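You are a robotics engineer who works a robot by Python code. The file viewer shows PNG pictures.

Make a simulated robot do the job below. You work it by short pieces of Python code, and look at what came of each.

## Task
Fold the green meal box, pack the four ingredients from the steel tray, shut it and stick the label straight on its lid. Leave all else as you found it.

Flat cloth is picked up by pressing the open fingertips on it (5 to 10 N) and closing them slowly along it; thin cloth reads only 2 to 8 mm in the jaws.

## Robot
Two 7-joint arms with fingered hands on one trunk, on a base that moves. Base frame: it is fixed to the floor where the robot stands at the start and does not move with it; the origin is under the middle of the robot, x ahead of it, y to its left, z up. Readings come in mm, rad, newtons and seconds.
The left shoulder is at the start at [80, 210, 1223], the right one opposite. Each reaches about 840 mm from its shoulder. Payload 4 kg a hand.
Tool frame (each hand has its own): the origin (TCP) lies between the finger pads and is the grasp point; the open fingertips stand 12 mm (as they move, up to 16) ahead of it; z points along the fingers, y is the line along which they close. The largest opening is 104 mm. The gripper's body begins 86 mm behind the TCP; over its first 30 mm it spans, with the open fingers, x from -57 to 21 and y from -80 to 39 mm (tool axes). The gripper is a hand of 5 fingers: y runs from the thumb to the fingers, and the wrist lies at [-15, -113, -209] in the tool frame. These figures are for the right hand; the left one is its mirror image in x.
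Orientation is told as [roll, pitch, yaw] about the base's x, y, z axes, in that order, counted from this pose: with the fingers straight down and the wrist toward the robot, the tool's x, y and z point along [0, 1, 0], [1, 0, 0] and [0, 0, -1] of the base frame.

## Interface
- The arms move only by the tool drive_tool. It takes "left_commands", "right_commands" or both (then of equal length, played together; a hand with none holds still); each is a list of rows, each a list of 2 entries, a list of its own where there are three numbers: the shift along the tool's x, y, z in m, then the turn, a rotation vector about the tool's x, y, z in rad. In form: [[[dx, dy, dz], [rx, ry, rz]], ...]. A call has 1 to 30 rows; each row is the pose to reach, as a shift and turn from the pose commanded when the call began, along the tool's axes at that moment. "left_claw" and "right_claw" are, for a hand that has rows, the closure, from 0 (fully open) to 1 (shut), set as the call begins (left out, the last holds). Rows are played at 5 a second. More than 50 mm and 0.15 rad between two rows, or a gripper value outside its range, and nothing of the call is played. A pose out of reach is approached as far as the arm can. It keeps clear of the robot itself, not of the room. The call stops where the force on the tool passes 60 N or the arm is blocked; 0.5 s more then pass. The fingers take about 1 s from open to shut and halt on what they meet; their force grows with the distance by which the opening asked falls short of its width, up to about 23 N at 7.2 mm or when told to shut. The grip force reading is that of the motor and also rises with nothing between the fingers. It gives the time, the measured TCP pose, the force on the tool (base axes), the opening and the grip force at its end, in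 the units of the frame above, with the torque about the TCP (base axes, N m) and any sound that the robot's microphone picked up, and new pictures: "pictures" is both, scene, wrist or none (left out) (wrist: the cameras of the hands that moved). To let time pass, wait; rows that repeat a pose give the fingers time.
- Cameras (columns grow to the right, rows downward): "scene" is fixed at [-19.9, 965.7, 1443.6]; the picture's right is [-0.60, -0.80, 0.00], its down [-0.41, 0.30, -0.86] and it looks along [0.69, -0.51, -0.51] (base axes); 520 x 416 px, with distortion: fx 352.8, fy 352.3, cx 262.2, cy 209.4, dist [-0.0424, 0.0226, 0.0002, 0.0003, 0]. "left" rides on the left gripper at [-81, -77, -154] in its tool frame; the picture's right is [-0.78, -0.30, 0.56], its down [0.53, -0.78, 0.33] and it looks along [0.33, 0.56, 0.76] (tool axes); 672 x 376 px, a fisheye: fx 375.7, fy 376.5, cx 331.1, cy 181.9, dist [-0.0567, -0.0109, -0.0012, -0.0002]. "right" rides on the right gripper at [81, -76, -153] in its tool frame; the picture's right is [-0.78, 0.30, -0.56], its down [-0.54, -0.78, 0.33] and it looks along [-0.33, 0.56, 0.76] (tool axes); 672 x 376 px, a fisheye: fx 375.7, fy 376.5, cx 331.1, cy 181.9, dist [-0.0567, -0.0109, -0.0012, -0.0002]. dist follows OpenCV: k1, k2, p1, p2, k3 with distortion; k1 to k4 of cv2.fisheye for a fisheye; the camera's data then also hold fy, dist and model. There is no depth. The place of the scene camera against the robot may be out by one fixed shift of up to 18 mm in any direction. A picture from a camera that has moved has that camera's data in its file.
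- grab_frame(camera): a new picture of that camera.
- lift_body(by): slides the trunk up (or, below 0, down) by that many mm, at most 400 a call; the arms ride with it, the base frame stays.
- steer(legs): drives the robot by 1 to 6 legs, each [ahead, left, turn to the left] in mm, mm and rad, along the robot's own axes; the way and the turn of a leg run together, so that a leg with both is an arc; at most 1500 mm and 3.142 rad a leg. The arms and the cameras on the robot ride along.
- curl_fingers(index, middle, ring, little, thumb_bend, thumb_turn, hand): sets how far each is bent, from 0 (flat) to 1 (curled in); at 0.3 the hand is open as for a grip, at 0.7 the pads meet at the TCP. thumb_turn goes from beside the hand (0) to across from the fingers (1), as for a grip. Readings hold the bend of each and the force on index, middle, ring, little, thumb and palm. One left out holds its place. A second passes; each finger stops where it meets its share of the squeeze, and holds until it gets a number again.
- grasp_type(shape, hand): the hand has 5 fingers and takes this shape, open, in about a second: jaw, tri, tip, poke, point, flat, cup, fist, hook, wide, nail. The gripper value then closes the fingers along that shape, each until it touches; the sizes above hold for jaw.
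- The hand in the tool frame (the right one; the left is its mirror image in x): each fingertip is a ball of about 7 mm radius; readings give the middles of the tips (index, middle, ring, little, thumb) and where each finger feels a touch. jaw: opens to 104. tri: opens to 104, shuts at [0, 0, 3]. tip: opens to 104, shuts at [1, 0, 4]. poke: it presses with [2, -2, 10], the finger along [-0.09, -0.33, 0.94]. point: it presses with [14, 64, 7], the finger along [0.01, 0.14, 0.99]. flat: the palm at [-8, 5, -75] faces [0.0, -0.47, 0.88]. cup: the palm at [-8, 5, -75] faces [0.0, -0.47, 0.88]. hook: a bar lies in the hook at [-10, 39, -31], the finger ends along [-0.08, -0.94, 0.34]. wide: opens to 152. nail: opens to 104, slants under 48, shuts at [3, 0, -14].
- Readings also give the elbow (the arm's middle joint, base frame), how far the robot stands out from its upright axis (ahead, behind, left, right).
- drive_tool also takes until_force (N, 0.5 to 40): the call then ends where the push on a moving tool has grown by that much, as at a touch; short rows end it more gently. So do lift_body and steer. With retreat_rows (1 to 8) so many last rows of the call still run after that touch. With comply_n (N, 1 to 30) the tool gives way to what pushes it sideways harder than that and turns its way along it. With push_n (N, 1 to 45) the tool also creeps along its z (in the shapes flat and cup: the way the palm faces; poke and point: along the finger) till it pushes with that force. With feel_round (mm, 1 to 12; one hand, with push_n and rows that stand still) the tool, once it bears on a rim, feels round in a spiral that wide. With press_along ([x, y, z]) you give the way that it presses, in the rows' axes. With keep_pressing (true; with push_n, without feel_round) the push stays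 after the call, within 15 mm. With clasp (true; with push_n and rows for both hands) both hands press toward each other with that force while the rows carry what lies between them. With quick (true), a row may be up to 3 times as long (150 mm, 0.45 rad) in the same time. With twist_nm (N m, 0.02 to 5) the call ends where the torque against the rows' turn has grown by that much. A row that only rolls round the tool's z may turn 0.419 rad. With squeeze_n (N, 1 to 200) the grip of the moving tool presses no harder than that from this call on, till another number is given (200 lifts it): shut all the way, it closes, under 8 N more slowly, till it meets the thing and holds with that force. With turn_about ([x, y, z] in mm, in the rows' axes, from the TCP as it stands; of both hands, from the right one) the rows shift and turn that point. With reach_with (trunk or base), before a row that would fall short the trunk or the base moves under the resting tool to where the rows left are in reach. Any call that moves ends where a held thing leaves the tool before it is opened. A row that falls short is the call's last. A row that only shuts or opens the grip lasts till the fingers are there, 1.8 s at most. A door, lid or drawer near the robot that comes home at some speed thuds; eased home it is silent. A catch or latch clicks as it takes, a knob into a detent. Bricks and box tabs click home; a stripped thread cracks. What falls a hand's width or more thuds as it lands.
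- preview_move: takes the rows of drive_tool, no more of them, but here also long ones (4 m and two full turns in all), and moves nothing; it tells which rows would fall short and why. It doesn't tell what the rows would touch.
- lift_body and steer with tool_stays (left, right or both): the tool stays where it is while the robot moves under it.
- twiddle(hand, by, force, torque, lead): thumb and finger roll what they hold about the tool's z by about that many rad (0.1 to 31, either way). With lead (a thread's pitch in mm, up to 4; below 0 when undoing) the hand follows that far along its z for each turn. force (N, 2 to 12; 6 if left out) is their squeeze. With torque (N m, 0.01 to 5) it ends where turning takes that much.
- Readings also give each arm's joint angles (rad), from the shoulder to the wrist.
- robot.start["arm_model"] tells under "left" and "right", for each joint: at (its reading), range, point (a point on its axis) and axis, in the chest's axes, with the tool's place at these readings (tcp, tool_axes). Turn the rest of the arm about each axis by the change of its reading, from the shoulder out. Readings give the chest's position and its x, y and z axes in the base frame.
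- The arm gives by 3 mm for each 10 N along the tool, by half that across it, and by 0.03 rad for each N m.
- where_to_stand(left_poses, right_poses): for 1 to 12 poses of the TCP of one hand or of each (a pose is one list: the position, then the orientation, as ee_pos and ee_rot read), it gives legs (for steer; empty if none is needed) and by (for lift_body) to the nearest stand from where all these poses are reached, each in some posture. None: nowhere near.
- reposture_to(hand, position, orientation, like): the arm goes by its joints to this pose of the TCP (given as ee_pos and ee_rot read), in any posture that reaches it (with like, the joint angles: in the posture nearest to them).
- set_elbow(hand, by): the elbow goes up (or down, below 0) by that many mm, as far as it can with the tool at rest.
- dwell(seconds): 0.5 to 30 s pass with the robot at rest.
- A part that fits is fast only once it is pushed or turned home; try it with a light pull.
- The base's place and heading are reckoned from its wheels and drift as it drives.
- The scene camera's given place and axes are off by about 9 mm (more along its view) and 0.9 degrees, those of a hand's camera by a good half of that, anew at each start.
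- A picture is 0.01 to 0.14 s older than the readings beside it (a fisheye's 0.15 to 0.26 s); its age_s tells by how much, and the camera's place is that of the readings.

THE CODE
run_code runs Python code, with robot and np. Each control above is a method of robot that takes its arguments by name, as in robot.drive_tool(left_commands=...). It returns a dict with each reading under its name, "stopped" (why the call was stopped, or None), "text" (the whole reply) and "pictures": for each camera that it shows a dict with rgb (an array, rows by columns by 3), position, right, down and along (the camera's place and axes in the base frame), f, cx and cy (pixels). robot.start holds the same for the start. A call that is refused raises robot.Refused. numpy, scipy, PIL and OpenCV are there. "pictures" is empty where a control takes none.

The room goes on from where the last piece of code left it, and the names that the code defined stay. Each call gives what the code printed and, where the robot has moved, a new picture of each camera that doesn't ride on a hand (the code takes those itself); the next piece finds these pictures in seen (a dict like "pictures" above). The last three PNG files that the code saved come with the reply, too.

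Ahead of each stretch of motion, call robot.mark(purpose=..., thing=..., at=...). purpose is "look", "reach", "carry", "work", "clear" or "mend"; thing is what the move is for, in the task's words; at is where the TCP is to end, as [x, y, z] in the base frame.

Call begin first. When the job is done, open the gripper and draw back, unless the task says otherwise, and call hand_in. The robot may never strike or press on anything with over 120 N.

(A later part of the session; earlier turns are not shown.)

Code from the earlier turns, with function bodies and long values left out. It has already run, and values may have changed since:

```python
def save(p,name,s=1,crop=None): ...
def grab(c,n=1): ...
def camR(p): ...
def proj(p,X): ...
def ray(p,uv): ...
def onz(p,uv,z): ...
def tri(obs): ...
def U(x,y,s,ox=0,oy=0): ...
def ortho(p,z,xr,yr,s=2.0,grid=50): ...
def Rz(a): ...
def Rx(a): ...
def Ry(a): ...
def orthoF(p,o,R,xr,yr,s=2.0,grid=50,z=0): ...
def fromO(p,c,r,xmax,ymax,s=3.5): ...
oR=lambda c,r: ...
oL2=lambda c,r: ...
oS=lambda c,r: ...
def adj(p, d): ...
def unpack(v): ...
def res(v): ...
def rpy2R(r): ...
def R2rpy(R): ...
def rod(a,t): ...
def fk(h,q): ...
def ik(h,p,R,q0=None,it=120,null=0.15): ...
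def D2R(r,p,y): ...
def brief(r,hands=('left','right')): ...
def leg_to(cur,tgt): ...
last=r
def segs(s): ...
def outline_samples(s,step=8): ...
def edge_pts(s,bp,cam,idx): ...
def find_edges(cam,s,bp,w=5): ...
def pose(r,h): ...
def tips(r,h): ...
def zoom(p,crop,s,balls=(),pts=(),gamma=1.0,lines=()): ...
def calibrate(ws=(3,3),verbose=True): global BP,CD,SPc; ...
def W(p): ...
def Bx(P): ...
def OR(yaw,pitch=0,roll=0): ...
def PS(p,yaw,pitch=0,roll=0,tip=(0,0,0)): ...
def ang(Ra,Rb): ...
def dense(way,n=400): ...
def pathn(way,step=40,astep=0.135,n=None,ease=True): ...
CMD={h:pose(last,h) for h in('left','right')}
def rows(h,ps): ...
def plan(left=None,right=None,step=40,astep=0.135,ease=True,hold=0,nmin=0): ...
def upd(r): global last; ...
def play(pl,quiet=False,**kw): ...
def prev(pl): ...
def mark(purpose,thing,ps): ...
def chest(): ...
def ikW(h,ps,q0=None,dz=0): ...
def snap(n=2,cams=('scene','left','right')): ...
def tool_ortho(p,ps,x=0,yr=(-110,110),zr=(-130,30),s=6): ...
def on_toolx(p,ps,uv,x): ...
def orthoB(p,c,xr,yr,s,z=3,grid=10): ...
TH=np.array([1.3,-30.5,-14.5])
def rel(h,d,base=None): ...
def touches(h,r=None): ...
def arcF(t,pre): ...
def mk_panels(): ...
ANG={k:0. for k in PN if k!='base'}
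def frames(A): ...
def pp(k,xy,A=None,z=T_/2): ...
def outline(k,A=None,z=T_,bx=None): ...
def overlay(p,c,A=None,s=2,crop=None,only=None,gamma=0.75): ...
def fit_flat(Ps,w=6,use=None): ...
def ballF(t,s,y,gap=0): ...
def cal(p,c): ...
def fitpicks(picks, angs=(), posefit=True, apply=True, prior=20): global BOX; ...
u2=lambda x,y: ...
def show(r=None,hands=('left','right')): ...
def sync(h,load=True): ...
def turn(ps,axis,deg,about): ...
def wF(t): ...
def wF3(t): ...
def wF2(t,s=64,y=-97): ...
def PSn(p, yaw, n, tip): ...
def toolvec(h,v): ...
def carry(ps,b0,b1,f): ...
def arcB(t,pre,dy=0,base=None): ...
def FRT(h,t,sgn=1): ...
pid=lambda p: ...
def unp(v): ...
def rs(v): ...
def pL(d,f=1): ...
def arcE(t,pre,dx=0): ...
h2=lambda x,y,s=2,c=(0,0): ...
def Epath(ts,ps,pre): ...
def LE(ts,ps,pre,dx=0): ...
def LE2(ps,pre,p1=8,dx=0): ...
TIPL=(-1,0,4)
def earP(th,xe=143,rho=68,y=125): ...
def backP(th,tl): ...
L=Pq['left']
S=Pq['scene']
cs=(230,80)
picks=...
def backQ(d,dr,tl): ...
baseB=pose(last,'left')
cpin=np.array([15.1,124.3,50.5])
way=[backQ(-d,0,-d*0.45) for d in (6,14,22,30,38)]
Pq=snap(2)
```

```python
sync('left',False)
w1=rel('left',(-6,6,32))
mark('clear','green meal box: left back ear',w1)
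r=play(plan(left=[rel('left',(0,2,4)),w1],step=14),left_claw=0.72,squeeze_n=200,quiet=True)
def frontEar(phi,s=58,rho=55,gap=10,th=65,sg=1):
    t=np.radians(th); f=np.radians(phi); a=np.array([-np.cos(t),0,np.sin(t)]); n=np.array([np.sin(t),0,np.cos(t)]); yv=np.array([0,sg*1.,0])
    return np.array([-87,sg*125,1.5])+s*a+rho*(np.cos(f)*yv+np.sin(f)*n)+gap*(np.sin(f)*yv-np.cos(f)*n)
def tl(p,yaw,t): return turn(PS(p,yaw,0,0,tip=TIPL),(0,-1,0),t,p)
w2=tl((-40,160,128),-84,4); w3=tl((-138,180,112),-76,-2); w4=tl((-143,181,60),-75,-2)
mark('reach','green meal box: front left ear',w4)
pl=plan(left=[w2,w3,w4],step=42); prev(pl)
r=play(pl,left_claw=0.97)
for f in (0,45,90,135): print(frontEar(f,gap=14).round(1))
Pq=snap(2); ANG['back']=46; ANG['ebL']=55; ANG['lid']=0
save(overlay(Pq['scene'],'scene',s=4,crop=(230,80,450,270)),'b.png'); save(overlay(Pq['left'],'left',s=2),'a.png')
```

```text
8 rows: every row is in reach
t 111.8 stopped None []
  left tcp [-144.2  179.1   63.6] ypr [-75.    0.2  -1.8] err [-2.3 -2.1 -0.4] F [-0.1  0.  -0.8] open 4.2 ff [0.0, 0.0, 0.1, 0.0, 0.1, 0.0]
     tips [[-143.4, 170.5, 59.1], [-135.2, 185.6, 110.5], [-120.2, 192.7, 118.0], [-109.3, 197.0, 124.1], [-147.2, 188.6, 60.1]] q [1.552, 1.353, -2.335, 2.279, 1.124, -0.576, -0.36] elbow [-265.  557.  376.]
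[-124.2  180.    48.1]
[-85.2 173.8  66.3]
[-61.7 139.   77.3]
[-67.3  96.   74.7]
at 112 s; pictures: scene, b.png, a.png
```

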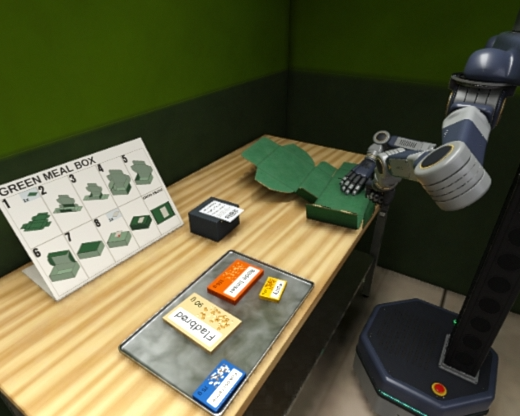

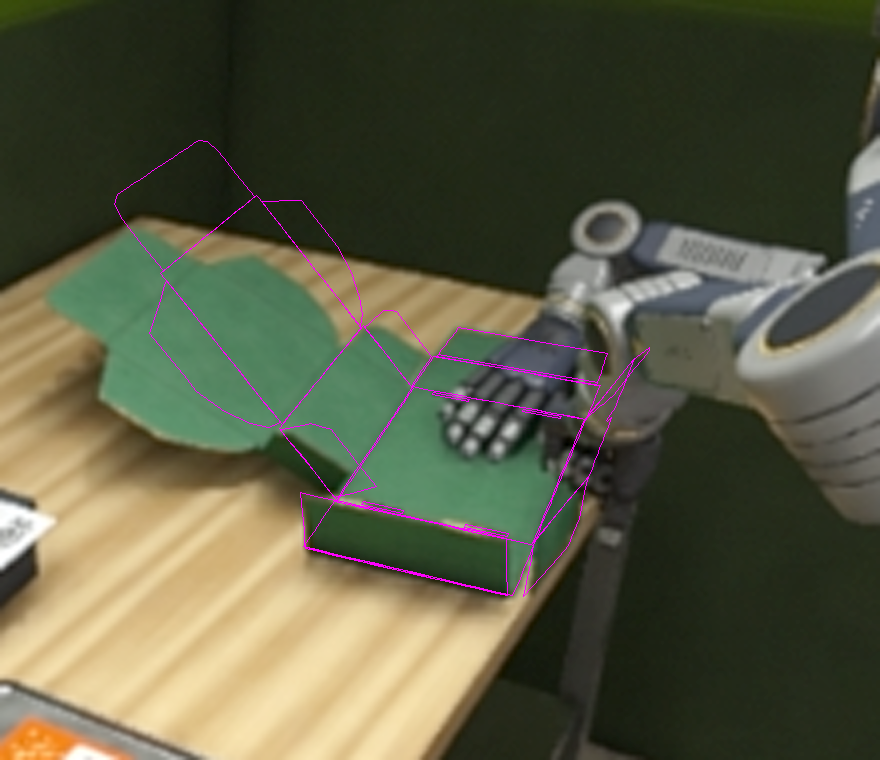

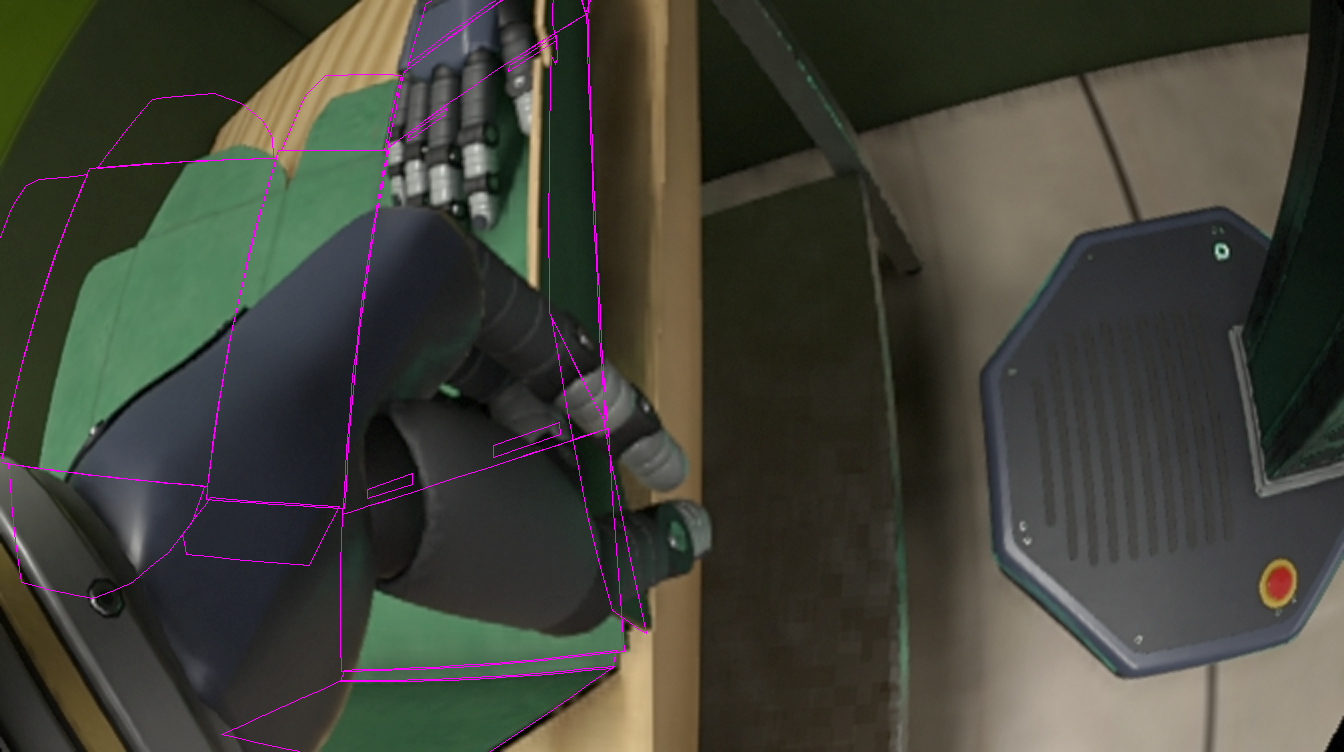

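```python
S=Pq['scene']; cs=(230,80); ANG['back']=22
picks=[('scene',S,'inL',(81,298),1.5,h2(303,495,4,cs)),('scene',S,'inL',(-81,298),1.5,h2(507,540,4,cs)),('scene',S,'lid',(340,117.5),1.5,h2(105,345,4,cs)),('scene',S,'dustL',(307,190.2),1.5,h2(100,396,4,cs)),('scene',S,'back',(170,-120),1.5,h2(338,342,4,cs))]
bx,A=fitpicks(picks,('back','lid'),apply=True,prior=0.5)
ANG['front']=67
sync('left',False)
way=[tl(frontEar(f,s=60,rho=54,gap=g,th=67),y_,-2) for f,g,y_ in ((0,13,-75),(20,11,-74),(45,12,-72),(70,14,-70),(95,16,-68),(120,15,-66),(138,14,-65))]
way[0]=tl((-126,180,58),-75,-2)
for w in way: print(Bx(w[0]+w[1]@np.array(TIPL)).round(1))
mark('work','green meal box: front left ear',way[-1])
pl=plan(left=way,step=17); prev(pl)
r=play(pl)
Pq=snap(2); A_={**ANG,'efL':135}
save(overlay(Pq['scene'],'scene',A=A_,s=4,crop=(230,80,450,270)),'b.png'); save(overlay(Pq['left'],'left',A=A_,s=2,only=['base','front','efL','sideL','inL']),'a.png')
```

```text
shift [-0.03 -0.01] turn 0.16 {'back': 26.9, 'lid': -3.5} res [0.7 0.2 0.3 0.2 1.4]
[-126.  180.   58.]
[-103.   179.5   59.9]
[-83.1 171.7  68.3]
[-68.1 156.6  74.7]
[-59.6 136.2  78.3]
[-60.5 111.   77.9]
[-67.6  94.2  74.9]
11 rows: every row is in reach
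t 114.5 stopped None []
  left tcp [-64.7  93.6  80.1] ypr [-65.4   1.1  -2.2] err [ 1.8 -1.   1.2] F [-5.1  1.   2.5] open 2.9 ff [5.3, 0.1, 0.0, 0.0, 0.0, 0.1]
     tips [[-61.1, 83.5, 75.1], [-56.3, 100.9, 127.0], [-42.6, 110.3, 134.4], [-32.5, 116.4, 140.5], [-69.3, 102.5, 76.8]] q [1.1, 1.162, -1.993, 2.136, 0.902, -0.841, 0.23] elbow [-151.  498.  312.]
   touches left [(0, [-54.6, 79.7, 73.7], 'off', [6.4, -3.8, -1.4])]
at 115 s; pictures: scene, b.png, a.png
```

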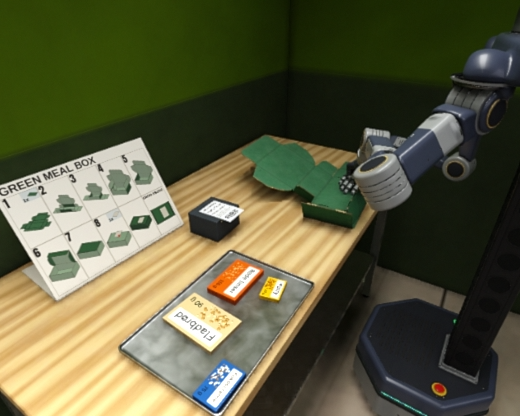

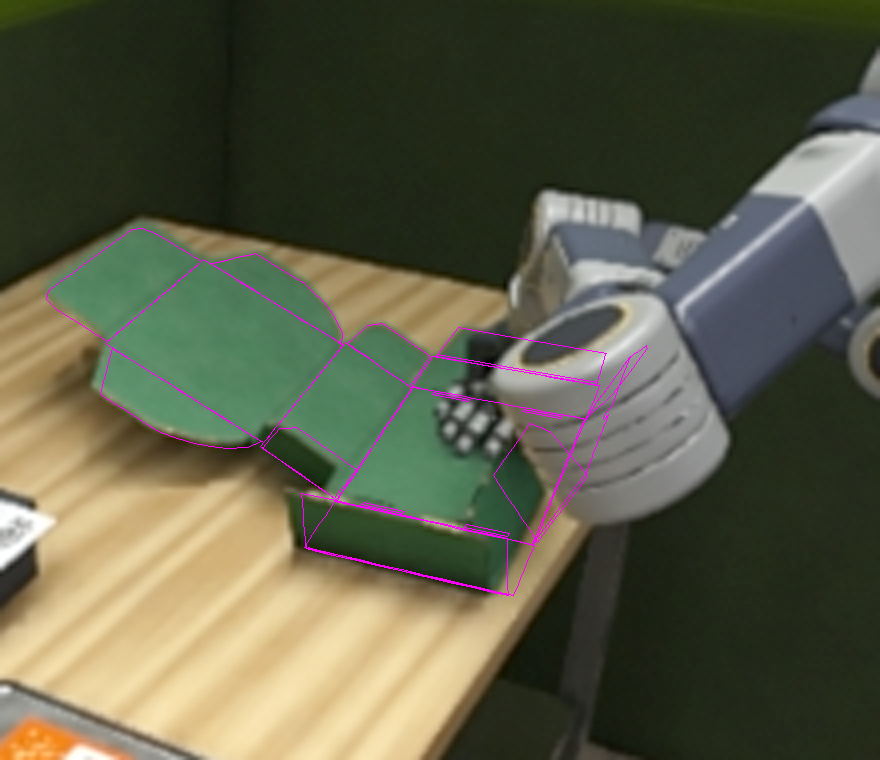

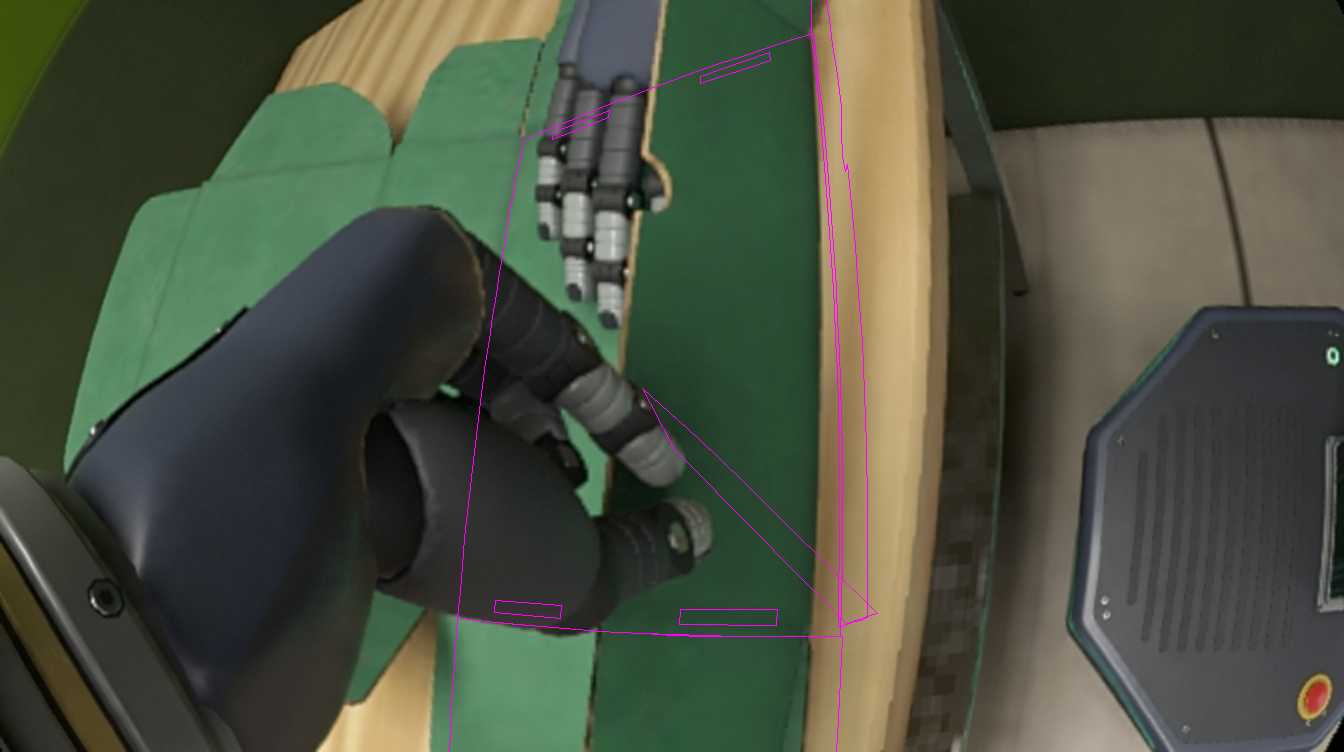

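```python
L=Pq['left'];S=Pq['scene']; ANG['front']=112
picks=[('scene',S,'inL',(81,298),1.5,h2(287,491,4,cs)),('scene',S,'inL',(-81,298),1.5,h2(489,535,4,cs)),('scene',S,'dustL',(307,190.2),1.5,h2(92,386,4,cs)),('left',L,'back',(170,-120),1.5,h2(397,147)),('left',L,'front',(-159,0),1.5,h2(668,183))]
bx,A=fitpicks(picks,('front',),apply=True,prior=20)
sync('left',False)
w1=rel('left',(-8,0,22)); w2=PS((-6,80,95),0,0,0)
mark('reach','green meal box: base',w2)
pl=plan(left=[w1,w2],step=30); prev(pl)
r=play(pl)
r=upd(robot.grasp_type(shape='jaw',hand='left')); show(r)
Pq=snap(2); ANG['front']=66
save(overlay(Pq['scene'],'scene',s=4,crop=(230,80,450,270)),'b.png'); save(overlay(Pq['left'],'left',s=2),'a.png')
```

```text
shift [ 6.43 -9.02] turn -1.67 {'front': 110.0} res [1.8 1.  0.9 1.9 0.7]
11 rows: every row is in reach
t 118.0 stopped None []
  left tcp [-6.3 83.4 95.5] ypr [ 0.3 -0.5  0.2] err [-0.3  3.4  0.5] F [0.3 0.2 0.1] open 3.6 ff [0.0, 0.0, 0.0, 0.1, 0.0, 0.0]
     tips [[3.2, 82.9, 91.5], [-10.8, 92.1, 142.7], [-13.9, 108.1, 150.7], [-15.4, 119.6, 157.2], [-16.2, 83.1, 91.9]] q [0.639, 0.684, -1.604, 2.04, 0.079, -1.74, 1.227] elbow [-158.  371.  190.]
t 118.9 stopped None []
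  left tcp [-6.4 83.1 95.5] ypr [ 0.2 -0.5  0.2] err [-0.4  3.1  0.5] F [ 0.1 -0.   0.3] open 93.3 ff [0.1, 0.1, 0.0, 0.1, 0.0, 0.0]
     tips [[52.1, 77.5, 93.1], [50.2, 94.8, 91.9], [44.3, 111.0, 93.9], [40.5, 126.7, 110.1], [-64.0, 82.6, 93.1]] q [0.639, 0.684, -1.604, 2.04, 0.08, -1.74, 1.227] elbow [-158.  371.  190.]
  right tcp [-31.3 -84.8 -38.3] ypr [ 76.5 -13.9  -4.5] err [0.9 0.2 3.2] F [ 2.4 -1.2 16.6] open 0.1 ff [4.8, 11.9, 0.0, 0.1, 0.1, 0.0]
     tips [[-24.3, 3.9, 7.2], [0.6, 8.6, 8.1], [19.5, -5.8, 11.5], [34.0, -34.6, 18.7], [-64.4, -31.2, 17.1]] q [-0.056, 0.098, 0.229, 1.464, 0.869, -1.553, -1.667] elbow [-360. -152.  121.]
   touches right [(0, [-23.7, 3.5, 2.9], 'off', [0.5, -0.4, -4.3]), (1, [1.5, 8.6, 2.1], 'off', [0.9, 0.0, -6.0])]
at 119 s; pictures: scene, b.png, a.png
```

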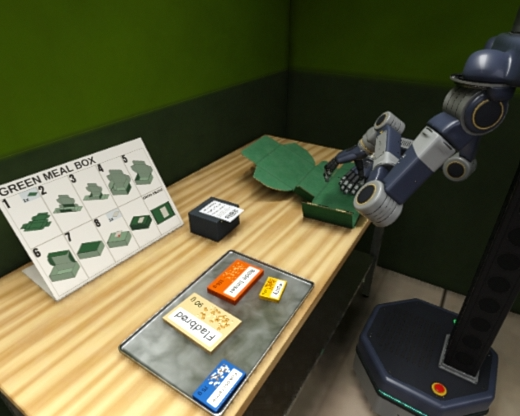

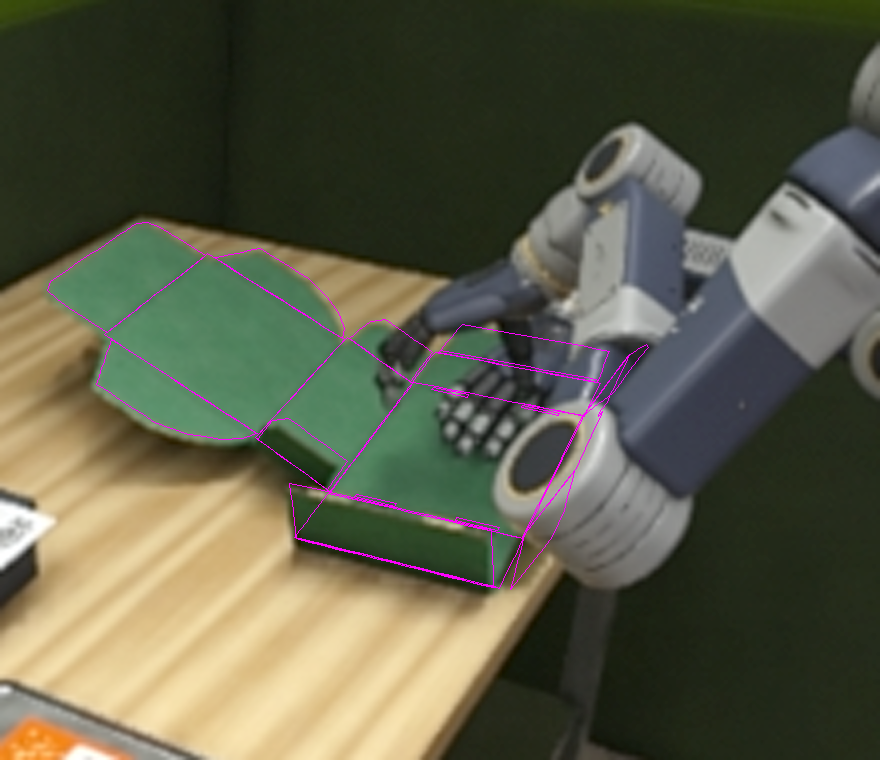

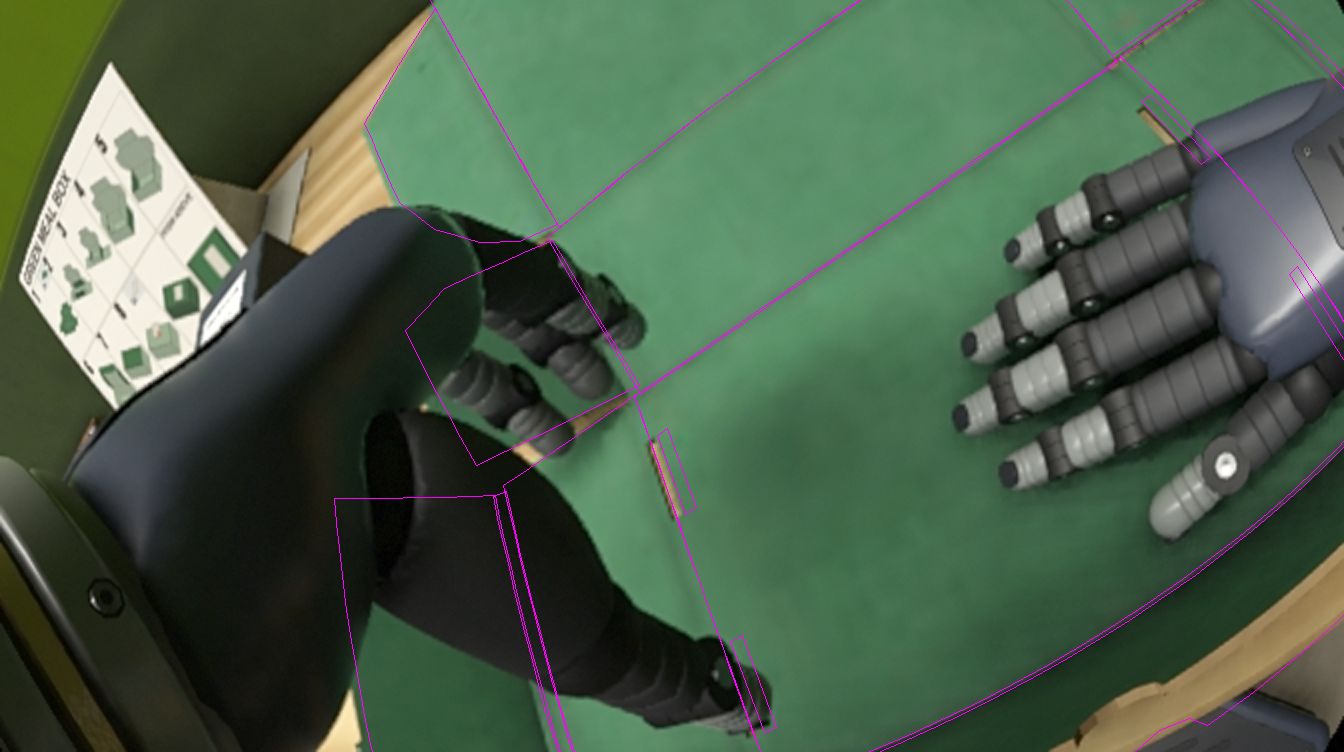

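```python
L=Pq['left'];S=Pq['scene']
picks=[('scene',S,'inL',(81,298),1.5,h2(288,494,4,cs)),('scene',S,'inL',(-81,298),1.5,h2(490,540,4,cs)),('left',L,'base',(45.5,121.3),3,h2(665,479)),('left',L,'base',(64,-121.3),3,h2(1142,108)),('left',L,'dustL',(245,190.2),1.5,h2(367,128)),('left',L,'front',(-159,0),1.5,h2(1165,703))][:5]
bx,A=fitpicks(picks,('back',),apply=True,prior=20)
sync('left',False)
w=PS((-6,72,16),0,0,0); w2=PS((-6,72,8),0,0,0)
mark('reach','green meal box: base',w2)
pl=plan(left=[w],step=30); prev(pl)
r=play(pl,quiet=True)
r=play({'left':[CMD['left']]*4},push_n=22,keep_pressing=True); show(r,['right'])
Pq=snap(2)
save(overlay(Pq['scene'],'scene',s=4,crop=(230,80,450,270)),'b.png'); save(overlay(Pq['left'],'left',s=2),'a.png')
```

```text
shift [-1.36  5.8 ] turn -0.84 {'back': 36.0} res [ 2.3  1.9  1.6  0.7 36.5]
4 rows: every row is in reach
t 121.6 stopped None []
  left tcp [-6.4 70.7 11.8] ypr [-0.  -1.8  0.1] err [-0.7 -0.   6.3] F [-4.  -0.3 20.9] open 94.8 ff [0.1, 17.8, 0.1, 0.0, 2.8, 0.1]
     tips [[53.1, 64.7, 10.8], [52.7, 81.5, 10.1], [52.4, 99.1, 12.4], [49.8, 113.8, 32.0], [-65.5, 70.5, 8.9]] q [0.794, 0.611, -1.885, 1.862, -0.077, -1.461, 1.326] elbow [-189.  377.  181.]
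     mean F [-2.74  0.29 16.94]
   touches left [(1, [54.8, 80.4, 3.0], 'off', [2.1, -1.1, -7.1]), (4, [-66.7, 70.0, 3.4], 'off', [-1.1, -0.5, -5.5])]
t 121.6 stopped None []
  right tcp [-29.8 -91.7 -39.2] ypr [ 77.2 -13.8  -4.5] err [-0.3 -0.4  2.3] F [ 4.7 -0.1 17.2] open 95.8 ff [3.8, 12.4, 0.1, 0.1, 0.0, 0.0]
     tips [[-23.5, -2.1, 5.7], [1.5, 1.4, 5.4], [20.0, -12.0, 10.4], [34.9, -40.6, 17.6], [-63.6, -38.5, 16.1]] q [-0.058, 0.099, 0.229, 1.459, 0.867, -1.546, -1.665] elbow [-351. -163.  123.]
     mean F [ 3.85  0.24 16.41]
   touches right [(0, [-23.4, -2.8, 2.1], 'off', [0.1, -0.7, -3.6]), (1, [0.9, 2.2, 1.5], 'off', [-0.6, 0.8, -3.9])]
at 122 s; pictures: scene, b.png, a.png
```

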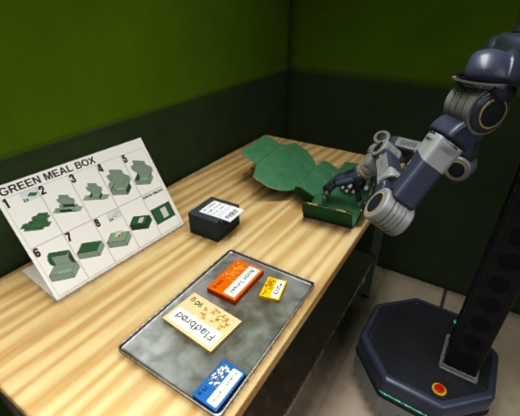

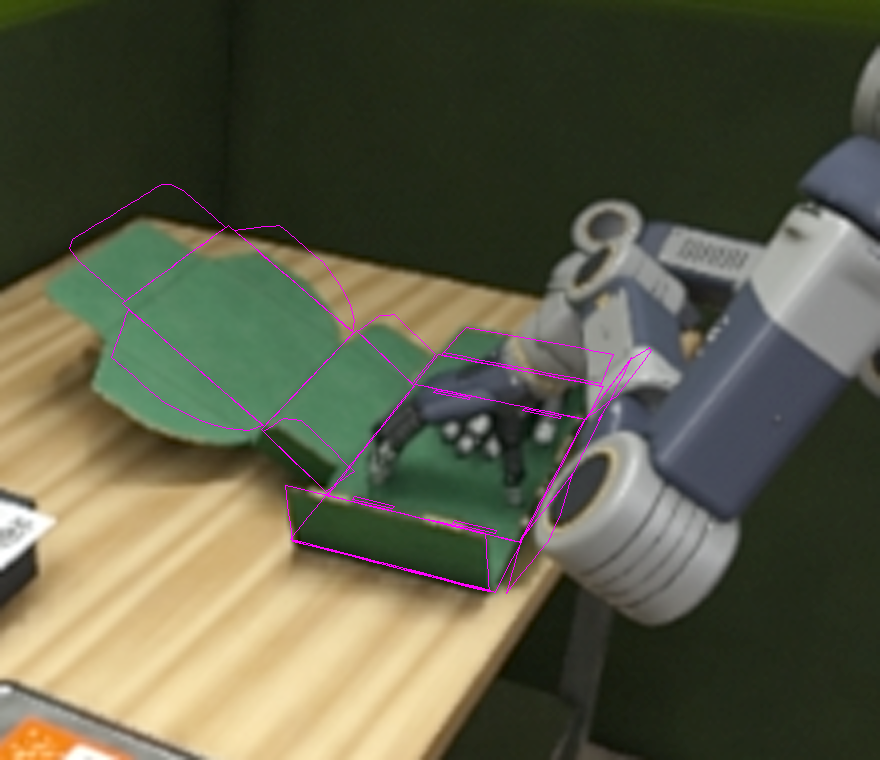

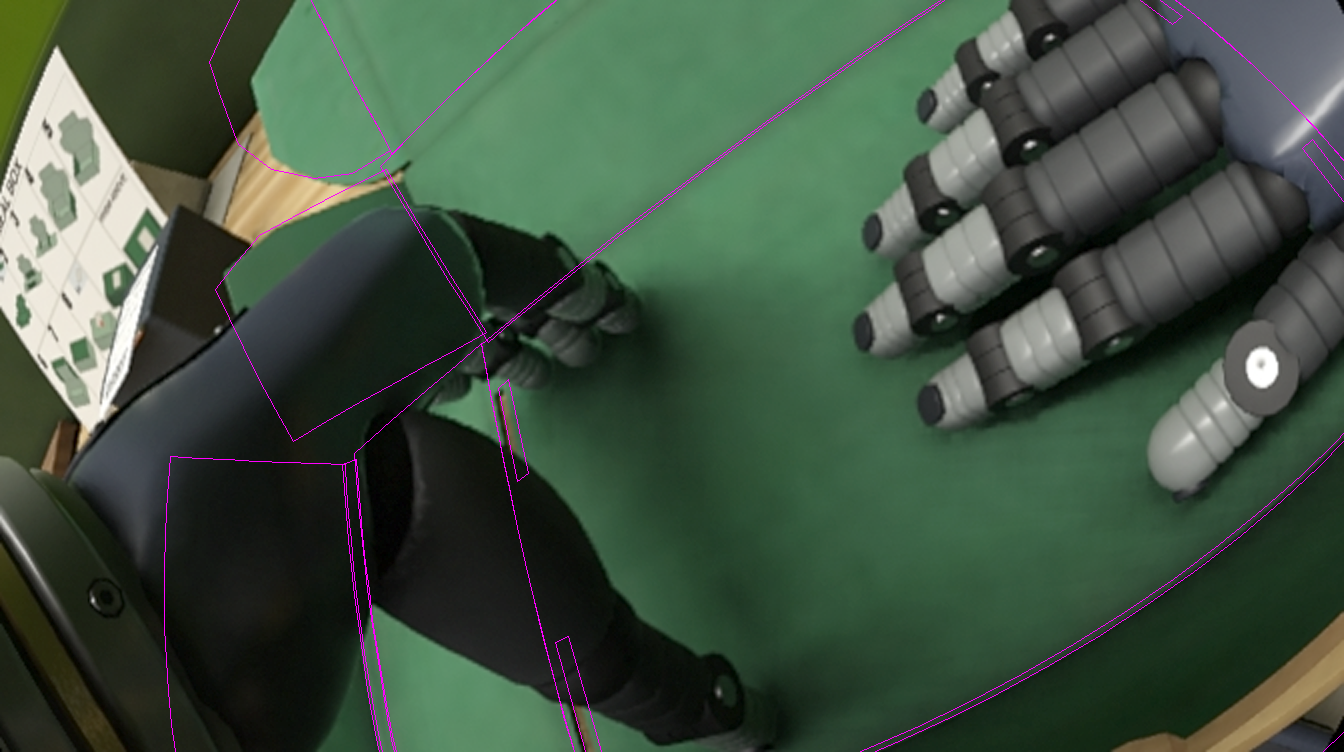

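```python
ANG['back']=27; ANG['lid']=-3.5
L=Pq['left'];S=Pq['scene']
picks=[('scene',S,'inL',(81,298),1.5,h2(288,494,4,cs)),('scene',S,'inL',(-81,298),1.5,h2(490,540,4,cs)),('left',L,'base',(45.5,121.3),3,h2(509,432)),('left',L,'dustL',(307,190.2),1.5,h2(252,80)),('left',L,'back',(170,119),3,h2(410,162)),('scene',S,'dustL',(307,190.2),1.5,h2(92,386,4,cs))]
bx,A=fitpicks(picks,('back','lid'),apply=True,prior=5)
c=Bx(CMD['left'][0]); w=turn(CMD['left'],(0,1,0),-2.6,c)
mark('work','green meal box: base',w)
r=play({'left':[w]*3},push_n=22,keep_pressing=True)
sync('right',True)
oR=(54,-7,-10)
w1=rel('right',(0,-15,45)); w2=PS((-3,-311,50),*oR,tip=TH)
mark('reach','green meal box: right inner wall',w2)
pl=plan(right=[w1,w2],step=42); prev(pl)
r=play(pl)
r=upd(robot.grasp_type(shape='nail',hand='right'))
sync('right',False)
w3=PS((-3,-311,20),*oR,tip=TH)
r=play(plan(right=[w3],step=12),right_claw=0.58); show(r,['left'])
Pq=snap(2)
save(overlay(Pq['scene'],'scene',s=4,crop=(230,80,450,270)),'b.png'); save(overlay(Pq['right'],'right',s=2),'a.png')
```

```text
shift [0.85 0.71] turn 0.59 {'back': 25.6, 'lid': -1.1} res [1.8 1.4 0.7 0.4 1.5 0.3]
t 122.8 stopped None []
  left tcp [-8.1 70.2 13.3] ypr [-0.6 -1.9 -0.5] err [-0.4  0.3  7. ] F [-1.8  2.  23.2] open 92.8 ff [0.0, 6.4, 0.1, 0.0, 16.5, 0.1]
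     tips [[51.3, 63.6, 12.5], [53.2, 80.6, 11.1], [51.0, 98.0, 13.8], [48.5, 112.9, 33.2], [-66.9, 71.8, 9.4]] q [0.808, 0.607, -1.901, 1.871, -0.084, -1.459, 1.332] elbow [-189.  379.  180.]
     mean F [-1.26  1.32 23.44]
   touches left [(1, [56.9, 80.6, 3.1], 'off', [3.7, -0.0, -8.0]), (4, [-72.9, 68.4, 4.6], 'off', [-6.0, -3.5, -4.8])]
7 rows: every row is in reach
t 125.5 stopped None []
  right tcp [  15.6 -289.2   36.3] ypr [54.5 -6.3 -9.6] err [-3.3 -1.8 -3.5] F [ 0.3  0.5 -0.6] open 0.0 ff [0.0, 0.1, 0.0, 0.0, 0.0, 0.0]
     tips [[56.6, -206.4, 65.3], [80.2, -213.9, 61.6], [93.4, -229.1, 76.6], [95.7, -259.8, 88.8], [6.3, -219.0, 81.2]] q [0.241, 0.36, 0.389, 1.496, 0.644, -1.724, -1.597] elbow [-285. -185.  134.]
t 127.7 stopped None []
  right tcp [  20.2 -285.7    8.7] ypr [54.  -6.7 -9.7] err [ 1.3  1.6 -1.1] F [-0.  -0.1  0. ] open 44.4 ff [0.0, 0.1, 0.0, 0.0, 0.0, 0.0]
     tips [[32.9, -262.2, 26.0], [16.1, -293.2, 56.6], [24.5, -306.4, 65.6], [31.7, -314.0, 75.0], [-1.1, -308.5, 19.9]] q [0.234, 0.332, 0.389, 1.429, 0.654, -1.637, -1.642] elbow [-290. -181.  134.]
t 127.7 stopped None []
  left tcp [-7.3 70.8 12.8] ypr [-0.7 -2.  -0.2] err [0.4 0.9 6.5] F [-1.   2.1 20.7] open 92.9 ff [0.0, 6.6, 0.0, 0.0, 14.0, 0.0]
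     tips [[52.1, 64.2, 12.0], [52.4, 81.1, 10.9], [51.9, 98.6, 13.4], [49.4, 113.4, 32.9], [-67.0, 71.0, 11.0]] q [0.812, 0.607, -1.902, 1.873, -0.086, -1.457, 1.332] elbow [-189.  379.  180.]
   touches left [(1, [54.7, 80.6, 3.6], 'off', [2.4, -0.6, -7.3]), (4, [-74.6, 68.3, 4.0], 'off', [-7.6, -2.7, -7.1])]
at 128 s; pictures: scene, b.png, a.png
```

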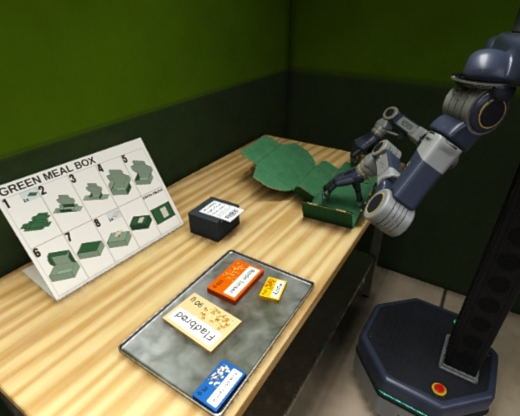

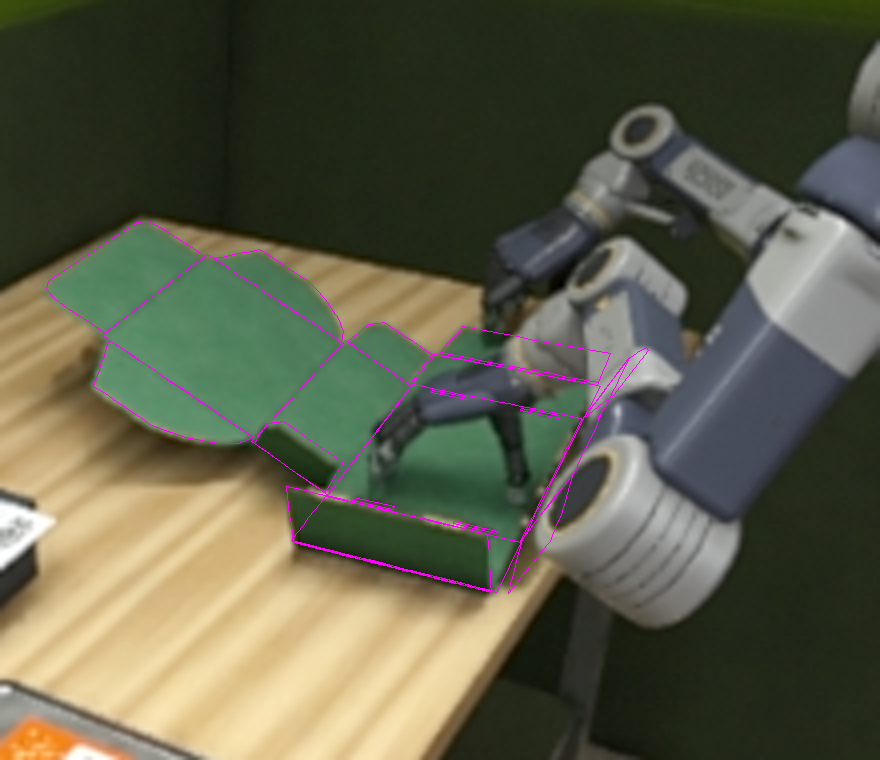

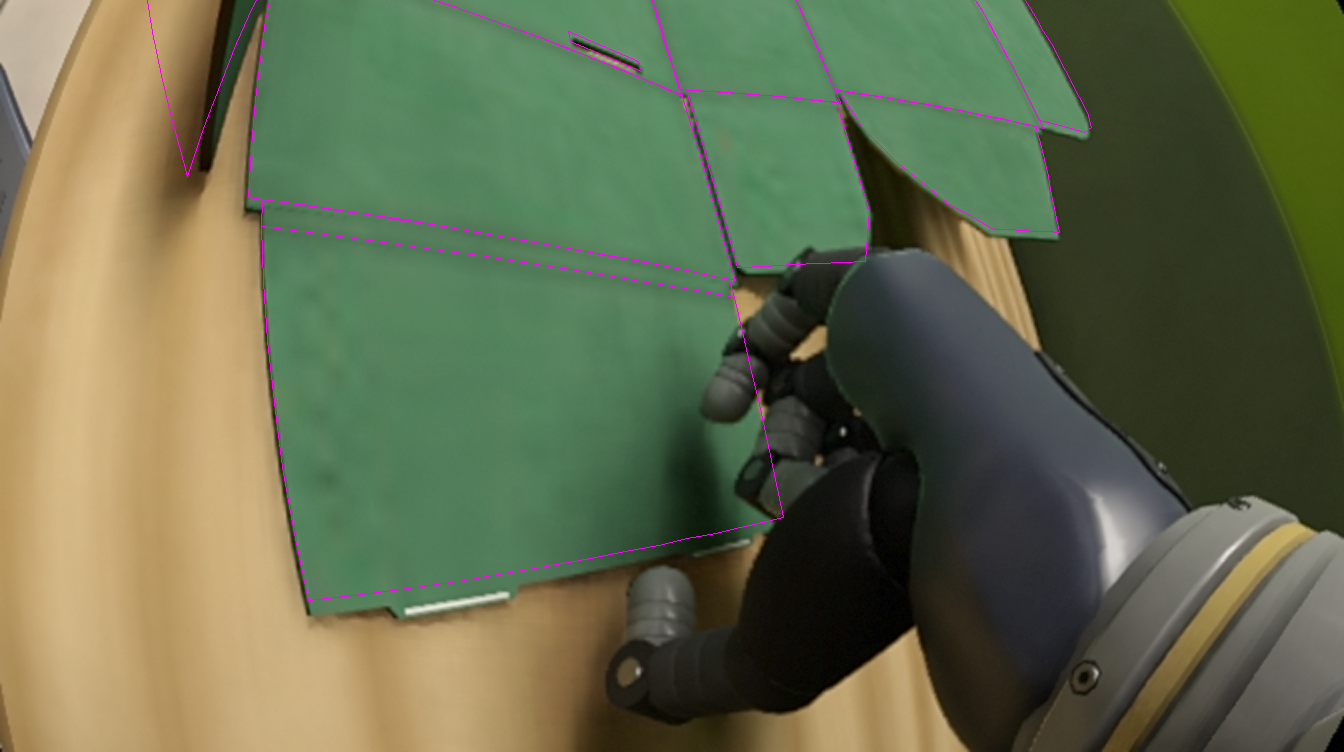

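```python
Rr=Pq['right']
picks=[('right',Rr,'inR',(-81,-298),3,h2(310,614)),('right',Rr,'sideR',(-87.5,-211.5),3,h2(247,207)),('right',Rr,'base',(45.5,-121.3),3,h2(606,57)),('right',Rr,'inR',(0,-298),3,h2(618,568)),('right',Rr,'dustR',(307,-190.2),1.5,h2(1059,238)),('right',Rr,'efR',(-90.3,-206.5),1.5,h2(205,171))]
bx,A=fitpicks(picks[:3]+picks[4:],('back','efR'),apply=True,prior=10)
print(Bx(onz(cal(Rr,'right'),h2(600,571),803.2)))
sync('right',False)
a=PS((-12,-310,14),*oR,tip=TH); b=PS((-12,-310.5,3),*oR,tip=TH)
mark('reach','green meal box: right inner wall',b)
r=play(plan(right=[a,b],step=6,ease=False),until_force=2.0)
```

```text
shift [ 0.33 -2.5 ] turn -0.11 {'back': 25.6, 'efR': -7.4} res [1.1 0.5 0.6 0.  7.2]
[  -3.57 -299.22    3.  ]
t 129.4 stopped stopped in row 4 (right hand): the force on the tool changed by as much as was asked; the commanded pose now lies on the row's line, as far along as the tool got []
  right tcp [   9.8 -285.8   -3.9] ypr [ 54.1  -7.1 -10. ] err [0. 0. 0.] F [-0.3 -0.6  0.9] open 44.3 ff [0.0, 0.1, 0.0, 0.0, 1.2, 0.1]
     tips [[22.3, -262.3, 13.6], [5.2, -293.3, 44.0], [13.6, -306.6, 53.0], [20.0, -313.3, 61.7], [-11.6, -308.6, 7.1]] q [0.246, 0.297, 0.398, 1.429, 0.674, -1.623, -1.682] elbow [-298. -179.  132.]
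   touches right [(4, [-11.7, -309.5, -1.3], 'off', [-0.1, -1.0, -8.4])]
at 129 s; pictures: scene
```

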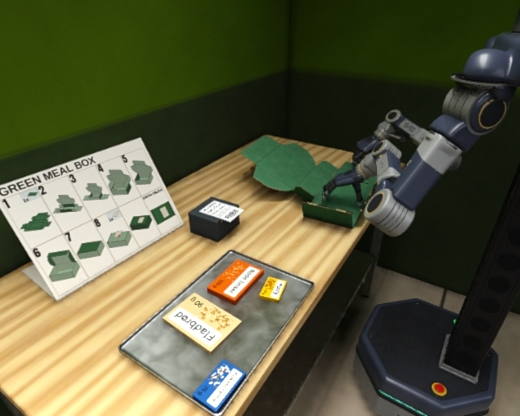

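```python
t0=Bx(CMD['right'][0]+CMD['right'][1]@TH); print(t0)
a=rel('right',(0,1.5,-1.0)); b=rel('right',(0,-300.7-t0[1],-0.8))
mark('work','green meal box: right inner wall',b)
r=play(plan(right=[a,b],step=3,ease=False,hold=1)); show(r,['left'])
Pq=snap(2,('right',)); save(zoom(Pq['right'],(200,200,450,376),5,gamma=0.7),'a.png')
```

```text
[ -12.07 -309.47    6.27]
t 130.8 stopped None []
  right tcp [   9.  -279.8   -2.3] ypr [ 54.1  -7.1 -10.1] err [-0.8 -2.7  2.4] F [-1.6 -4.   2.6] open 43.8 ff [0.1, 0.0, 0.0, 0.0, 6.8, 0.0]
     tips [[21.5, -256.3, 15.2], [4.4, -287.3, 45.6], [12.7, -300.5, 54.6], [19.1, -307.1, 63.3], [-12.0, -303.7, 8.9]] q [0.23, 0.281, 0.393, 1.447, 0.677, -1.611, -1.667] elbow [-304. -175.  130.]
   touches right [(4, [-14.0, -300.2, 0.4], 'off', [-1.9, 3.6, -8.4])]
t 130.8 stopped None []
  left tcp [-7.5 72.7 12.8] ypr [-0.5 -2.2 -0.3] err [0.7 0.3 6.5] F [-3.1  2.1 23. ] open 92.9 ff [0.1, 9.5, 0.0, 0.0, 13.4, 0.1]
     tips [[51.9, 66.1, 12.2], [51.9, 83.2, 10.7], [51.6, 100.5, 13.6], [49.0, 115.3, 33.0], [-67.3, 72.7, 10.8]] q [0.808, 0.607, -1.899, 1.869, -0.086, -1.456, 1.33] elbow [-190.  382.  180.]
   touches left [(1, [55.4, 81.4, 4.5], 'off', [3.5, -1.8, -6.2]), (4, [-74.1, 70.2, 3.8], 'off', [-6.9, -2.6, -7.0])]
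at 131 s; pictures: scene, a.png
```

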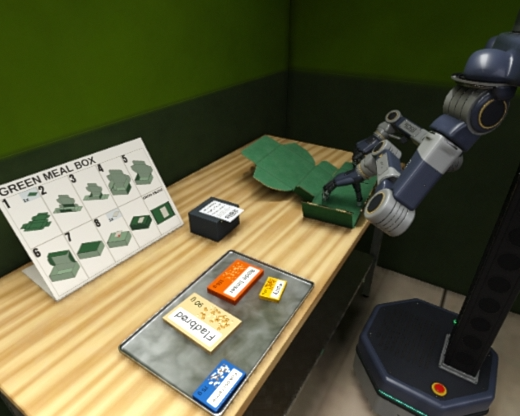

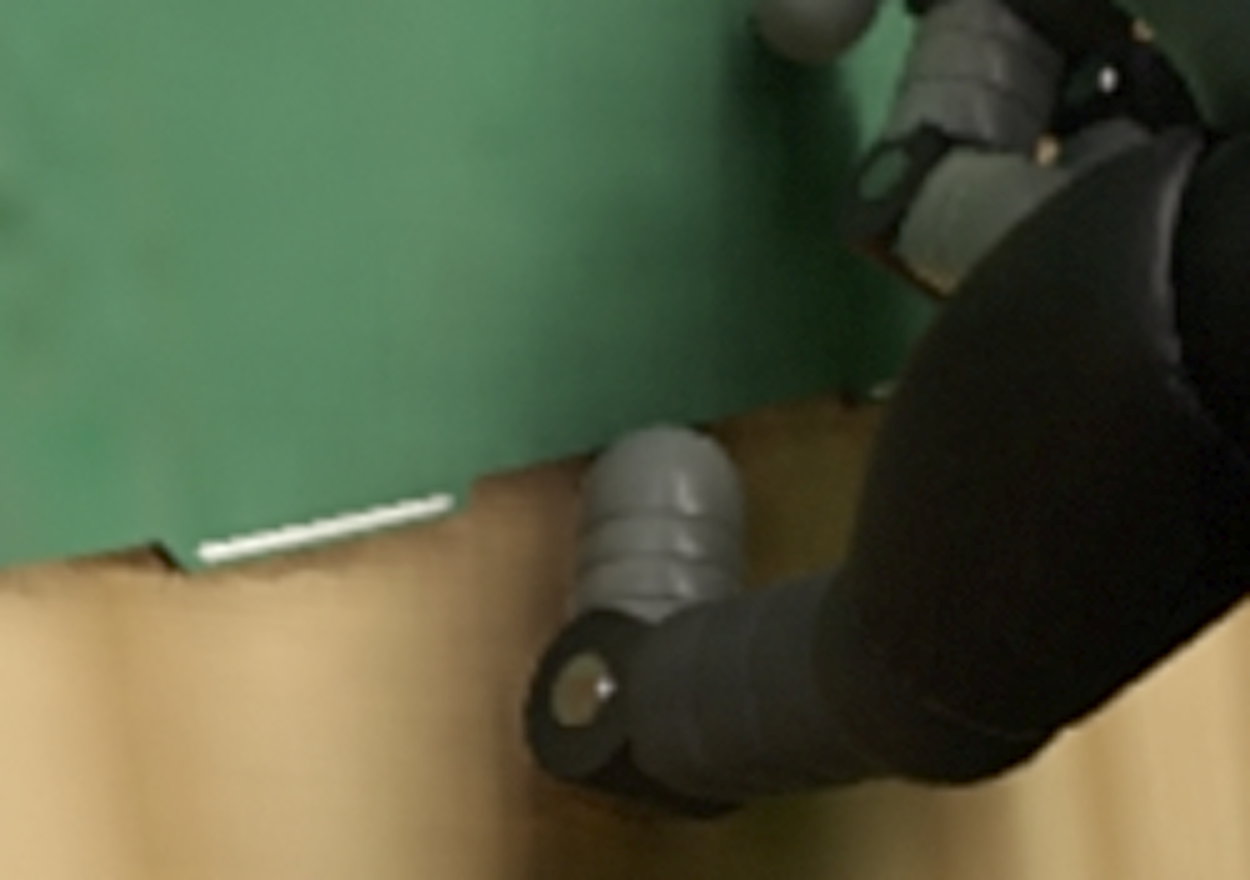

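```python
baseR=rel('right',(0,-2.5,0.8))
def RE(ts,ps,pre,p1):
    a=np.radians(ts); b=np.radians(ts+ps); m=np.radians(ts+p1)
    e=np.array([128,1.5])+83.5*np.array([np.cos(a),np.sin(a)])+7*np.array([np.cos(m),np.sin(m)])+(79.5-pre)*np.array([np.cos(b),np.sin(b)])-np.array([298,1.5])
    return rel('right',(0,-e[0],e[1]),baseR)
r=play(plan(right=[rel('right',(0,2.2,0))],step=3,ease=False,hold=1))
if r['right_finger forces'][4]>6.5:
    way=[RE(1.5,1,4.8,.5),RE(5,3.5,4.8,1.7),RE(9,6,4.8,3),RE(11,9,4.8,4),RE(8,20,5.5,7),RE(4,32,4.8,8),RE(0,44,4,8)]
    mark('work','green meal box: right inner wall',way[-1])
    r=play(plan(right=way,step=9,ease=True)); show(r,['left'])
Pq=snap(2); save(Pq['right'],'a.png',2); save(zoom(Pq['scene'],(280,130,420,240),6,gamma=0.7),'b.png')
```

```text
t 133.5 stopped None []
  right tcp [  10.5 -280.8   -2.5] ypr [ 54.2  -6.9 -10.3] err [ 0.7 -6.   2.2] F [ 1.6 -9.6  1.2] open 44.3 ff [0.0, 0.0, 0.0, 0.0, 11.1, 0.0]
     tips [[22.9, -257.3, 14.9], [5.9, -288.2, 45.4], [14.2, -301.4, 54.5], [20.7, -307.9, 63.2], [-11.6, -304.3, 8.9]] q [0.23, 0.279, 0.391, 1.45, 0.677, -1.611, -1.67] elbow [-304. -175.  130.]
   touches right [(4, [-11.8, -298.5, 1.1], 'off', [-0.3, 5.7, -7.8])]
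t 135.5 stopped None []
  right tcp [  10.1 -258.6   54.4] ypr [ 54.1  -6.9 -10.4] err [ 0.3 -4.4  4.9] F [ -0.8 -10.1   7.8] open 44.3 ff [0.1, 0.0, 0.1, 0.0, 12.7, 0.1]
     tips [[22.6, -235.1, 71.8], [5.4, -265.9, 102.3], [13.7, -279.1, 111.4], [20.2, -285.7, 120.2], [-11.0, -280.0, 65.1]] q [0.192, 0.298, 0.365, 1.627, 0.675, -1.717, -1.499] elbow [-301. -176.  129.]
   touches right [(4, [-10.9, -273.0, 59.1], 'off', [0.1, 7.1, -6.0])]
t 135.5 stopped None []
  left tcp [-7.7 73.2 12.7] ypr [-0.5 -1.9 -0.1] err [0.5 0.8 6.4] F [-0.8  4.1 21.8] open 92.1 ff [0.0, 7.0, 0.0, 0.0, 14.6, 0.1]
     tips [[51.7, 66.6, 11.8], [51.6, 83.0, 11.3], [51.4, 101.0, 13.3], [48.9, 115.8, 32.8], [-66.6, 73.9, 10.3]] q [0.812, 0.609, -1.902, 1.869, -0.086, -1.456, 1.33] elbow [-190.  382.  180.]
   touches left [(1, [54.6, 82.1, 3.8], 'off', [3.0, -0.9, -7.5]), (4, [-74.1, 71.5, 3.7], 'off', [-7.5, -2.3, -6.6])]
at 136 s; pictures: scene, a.png, b.png
```

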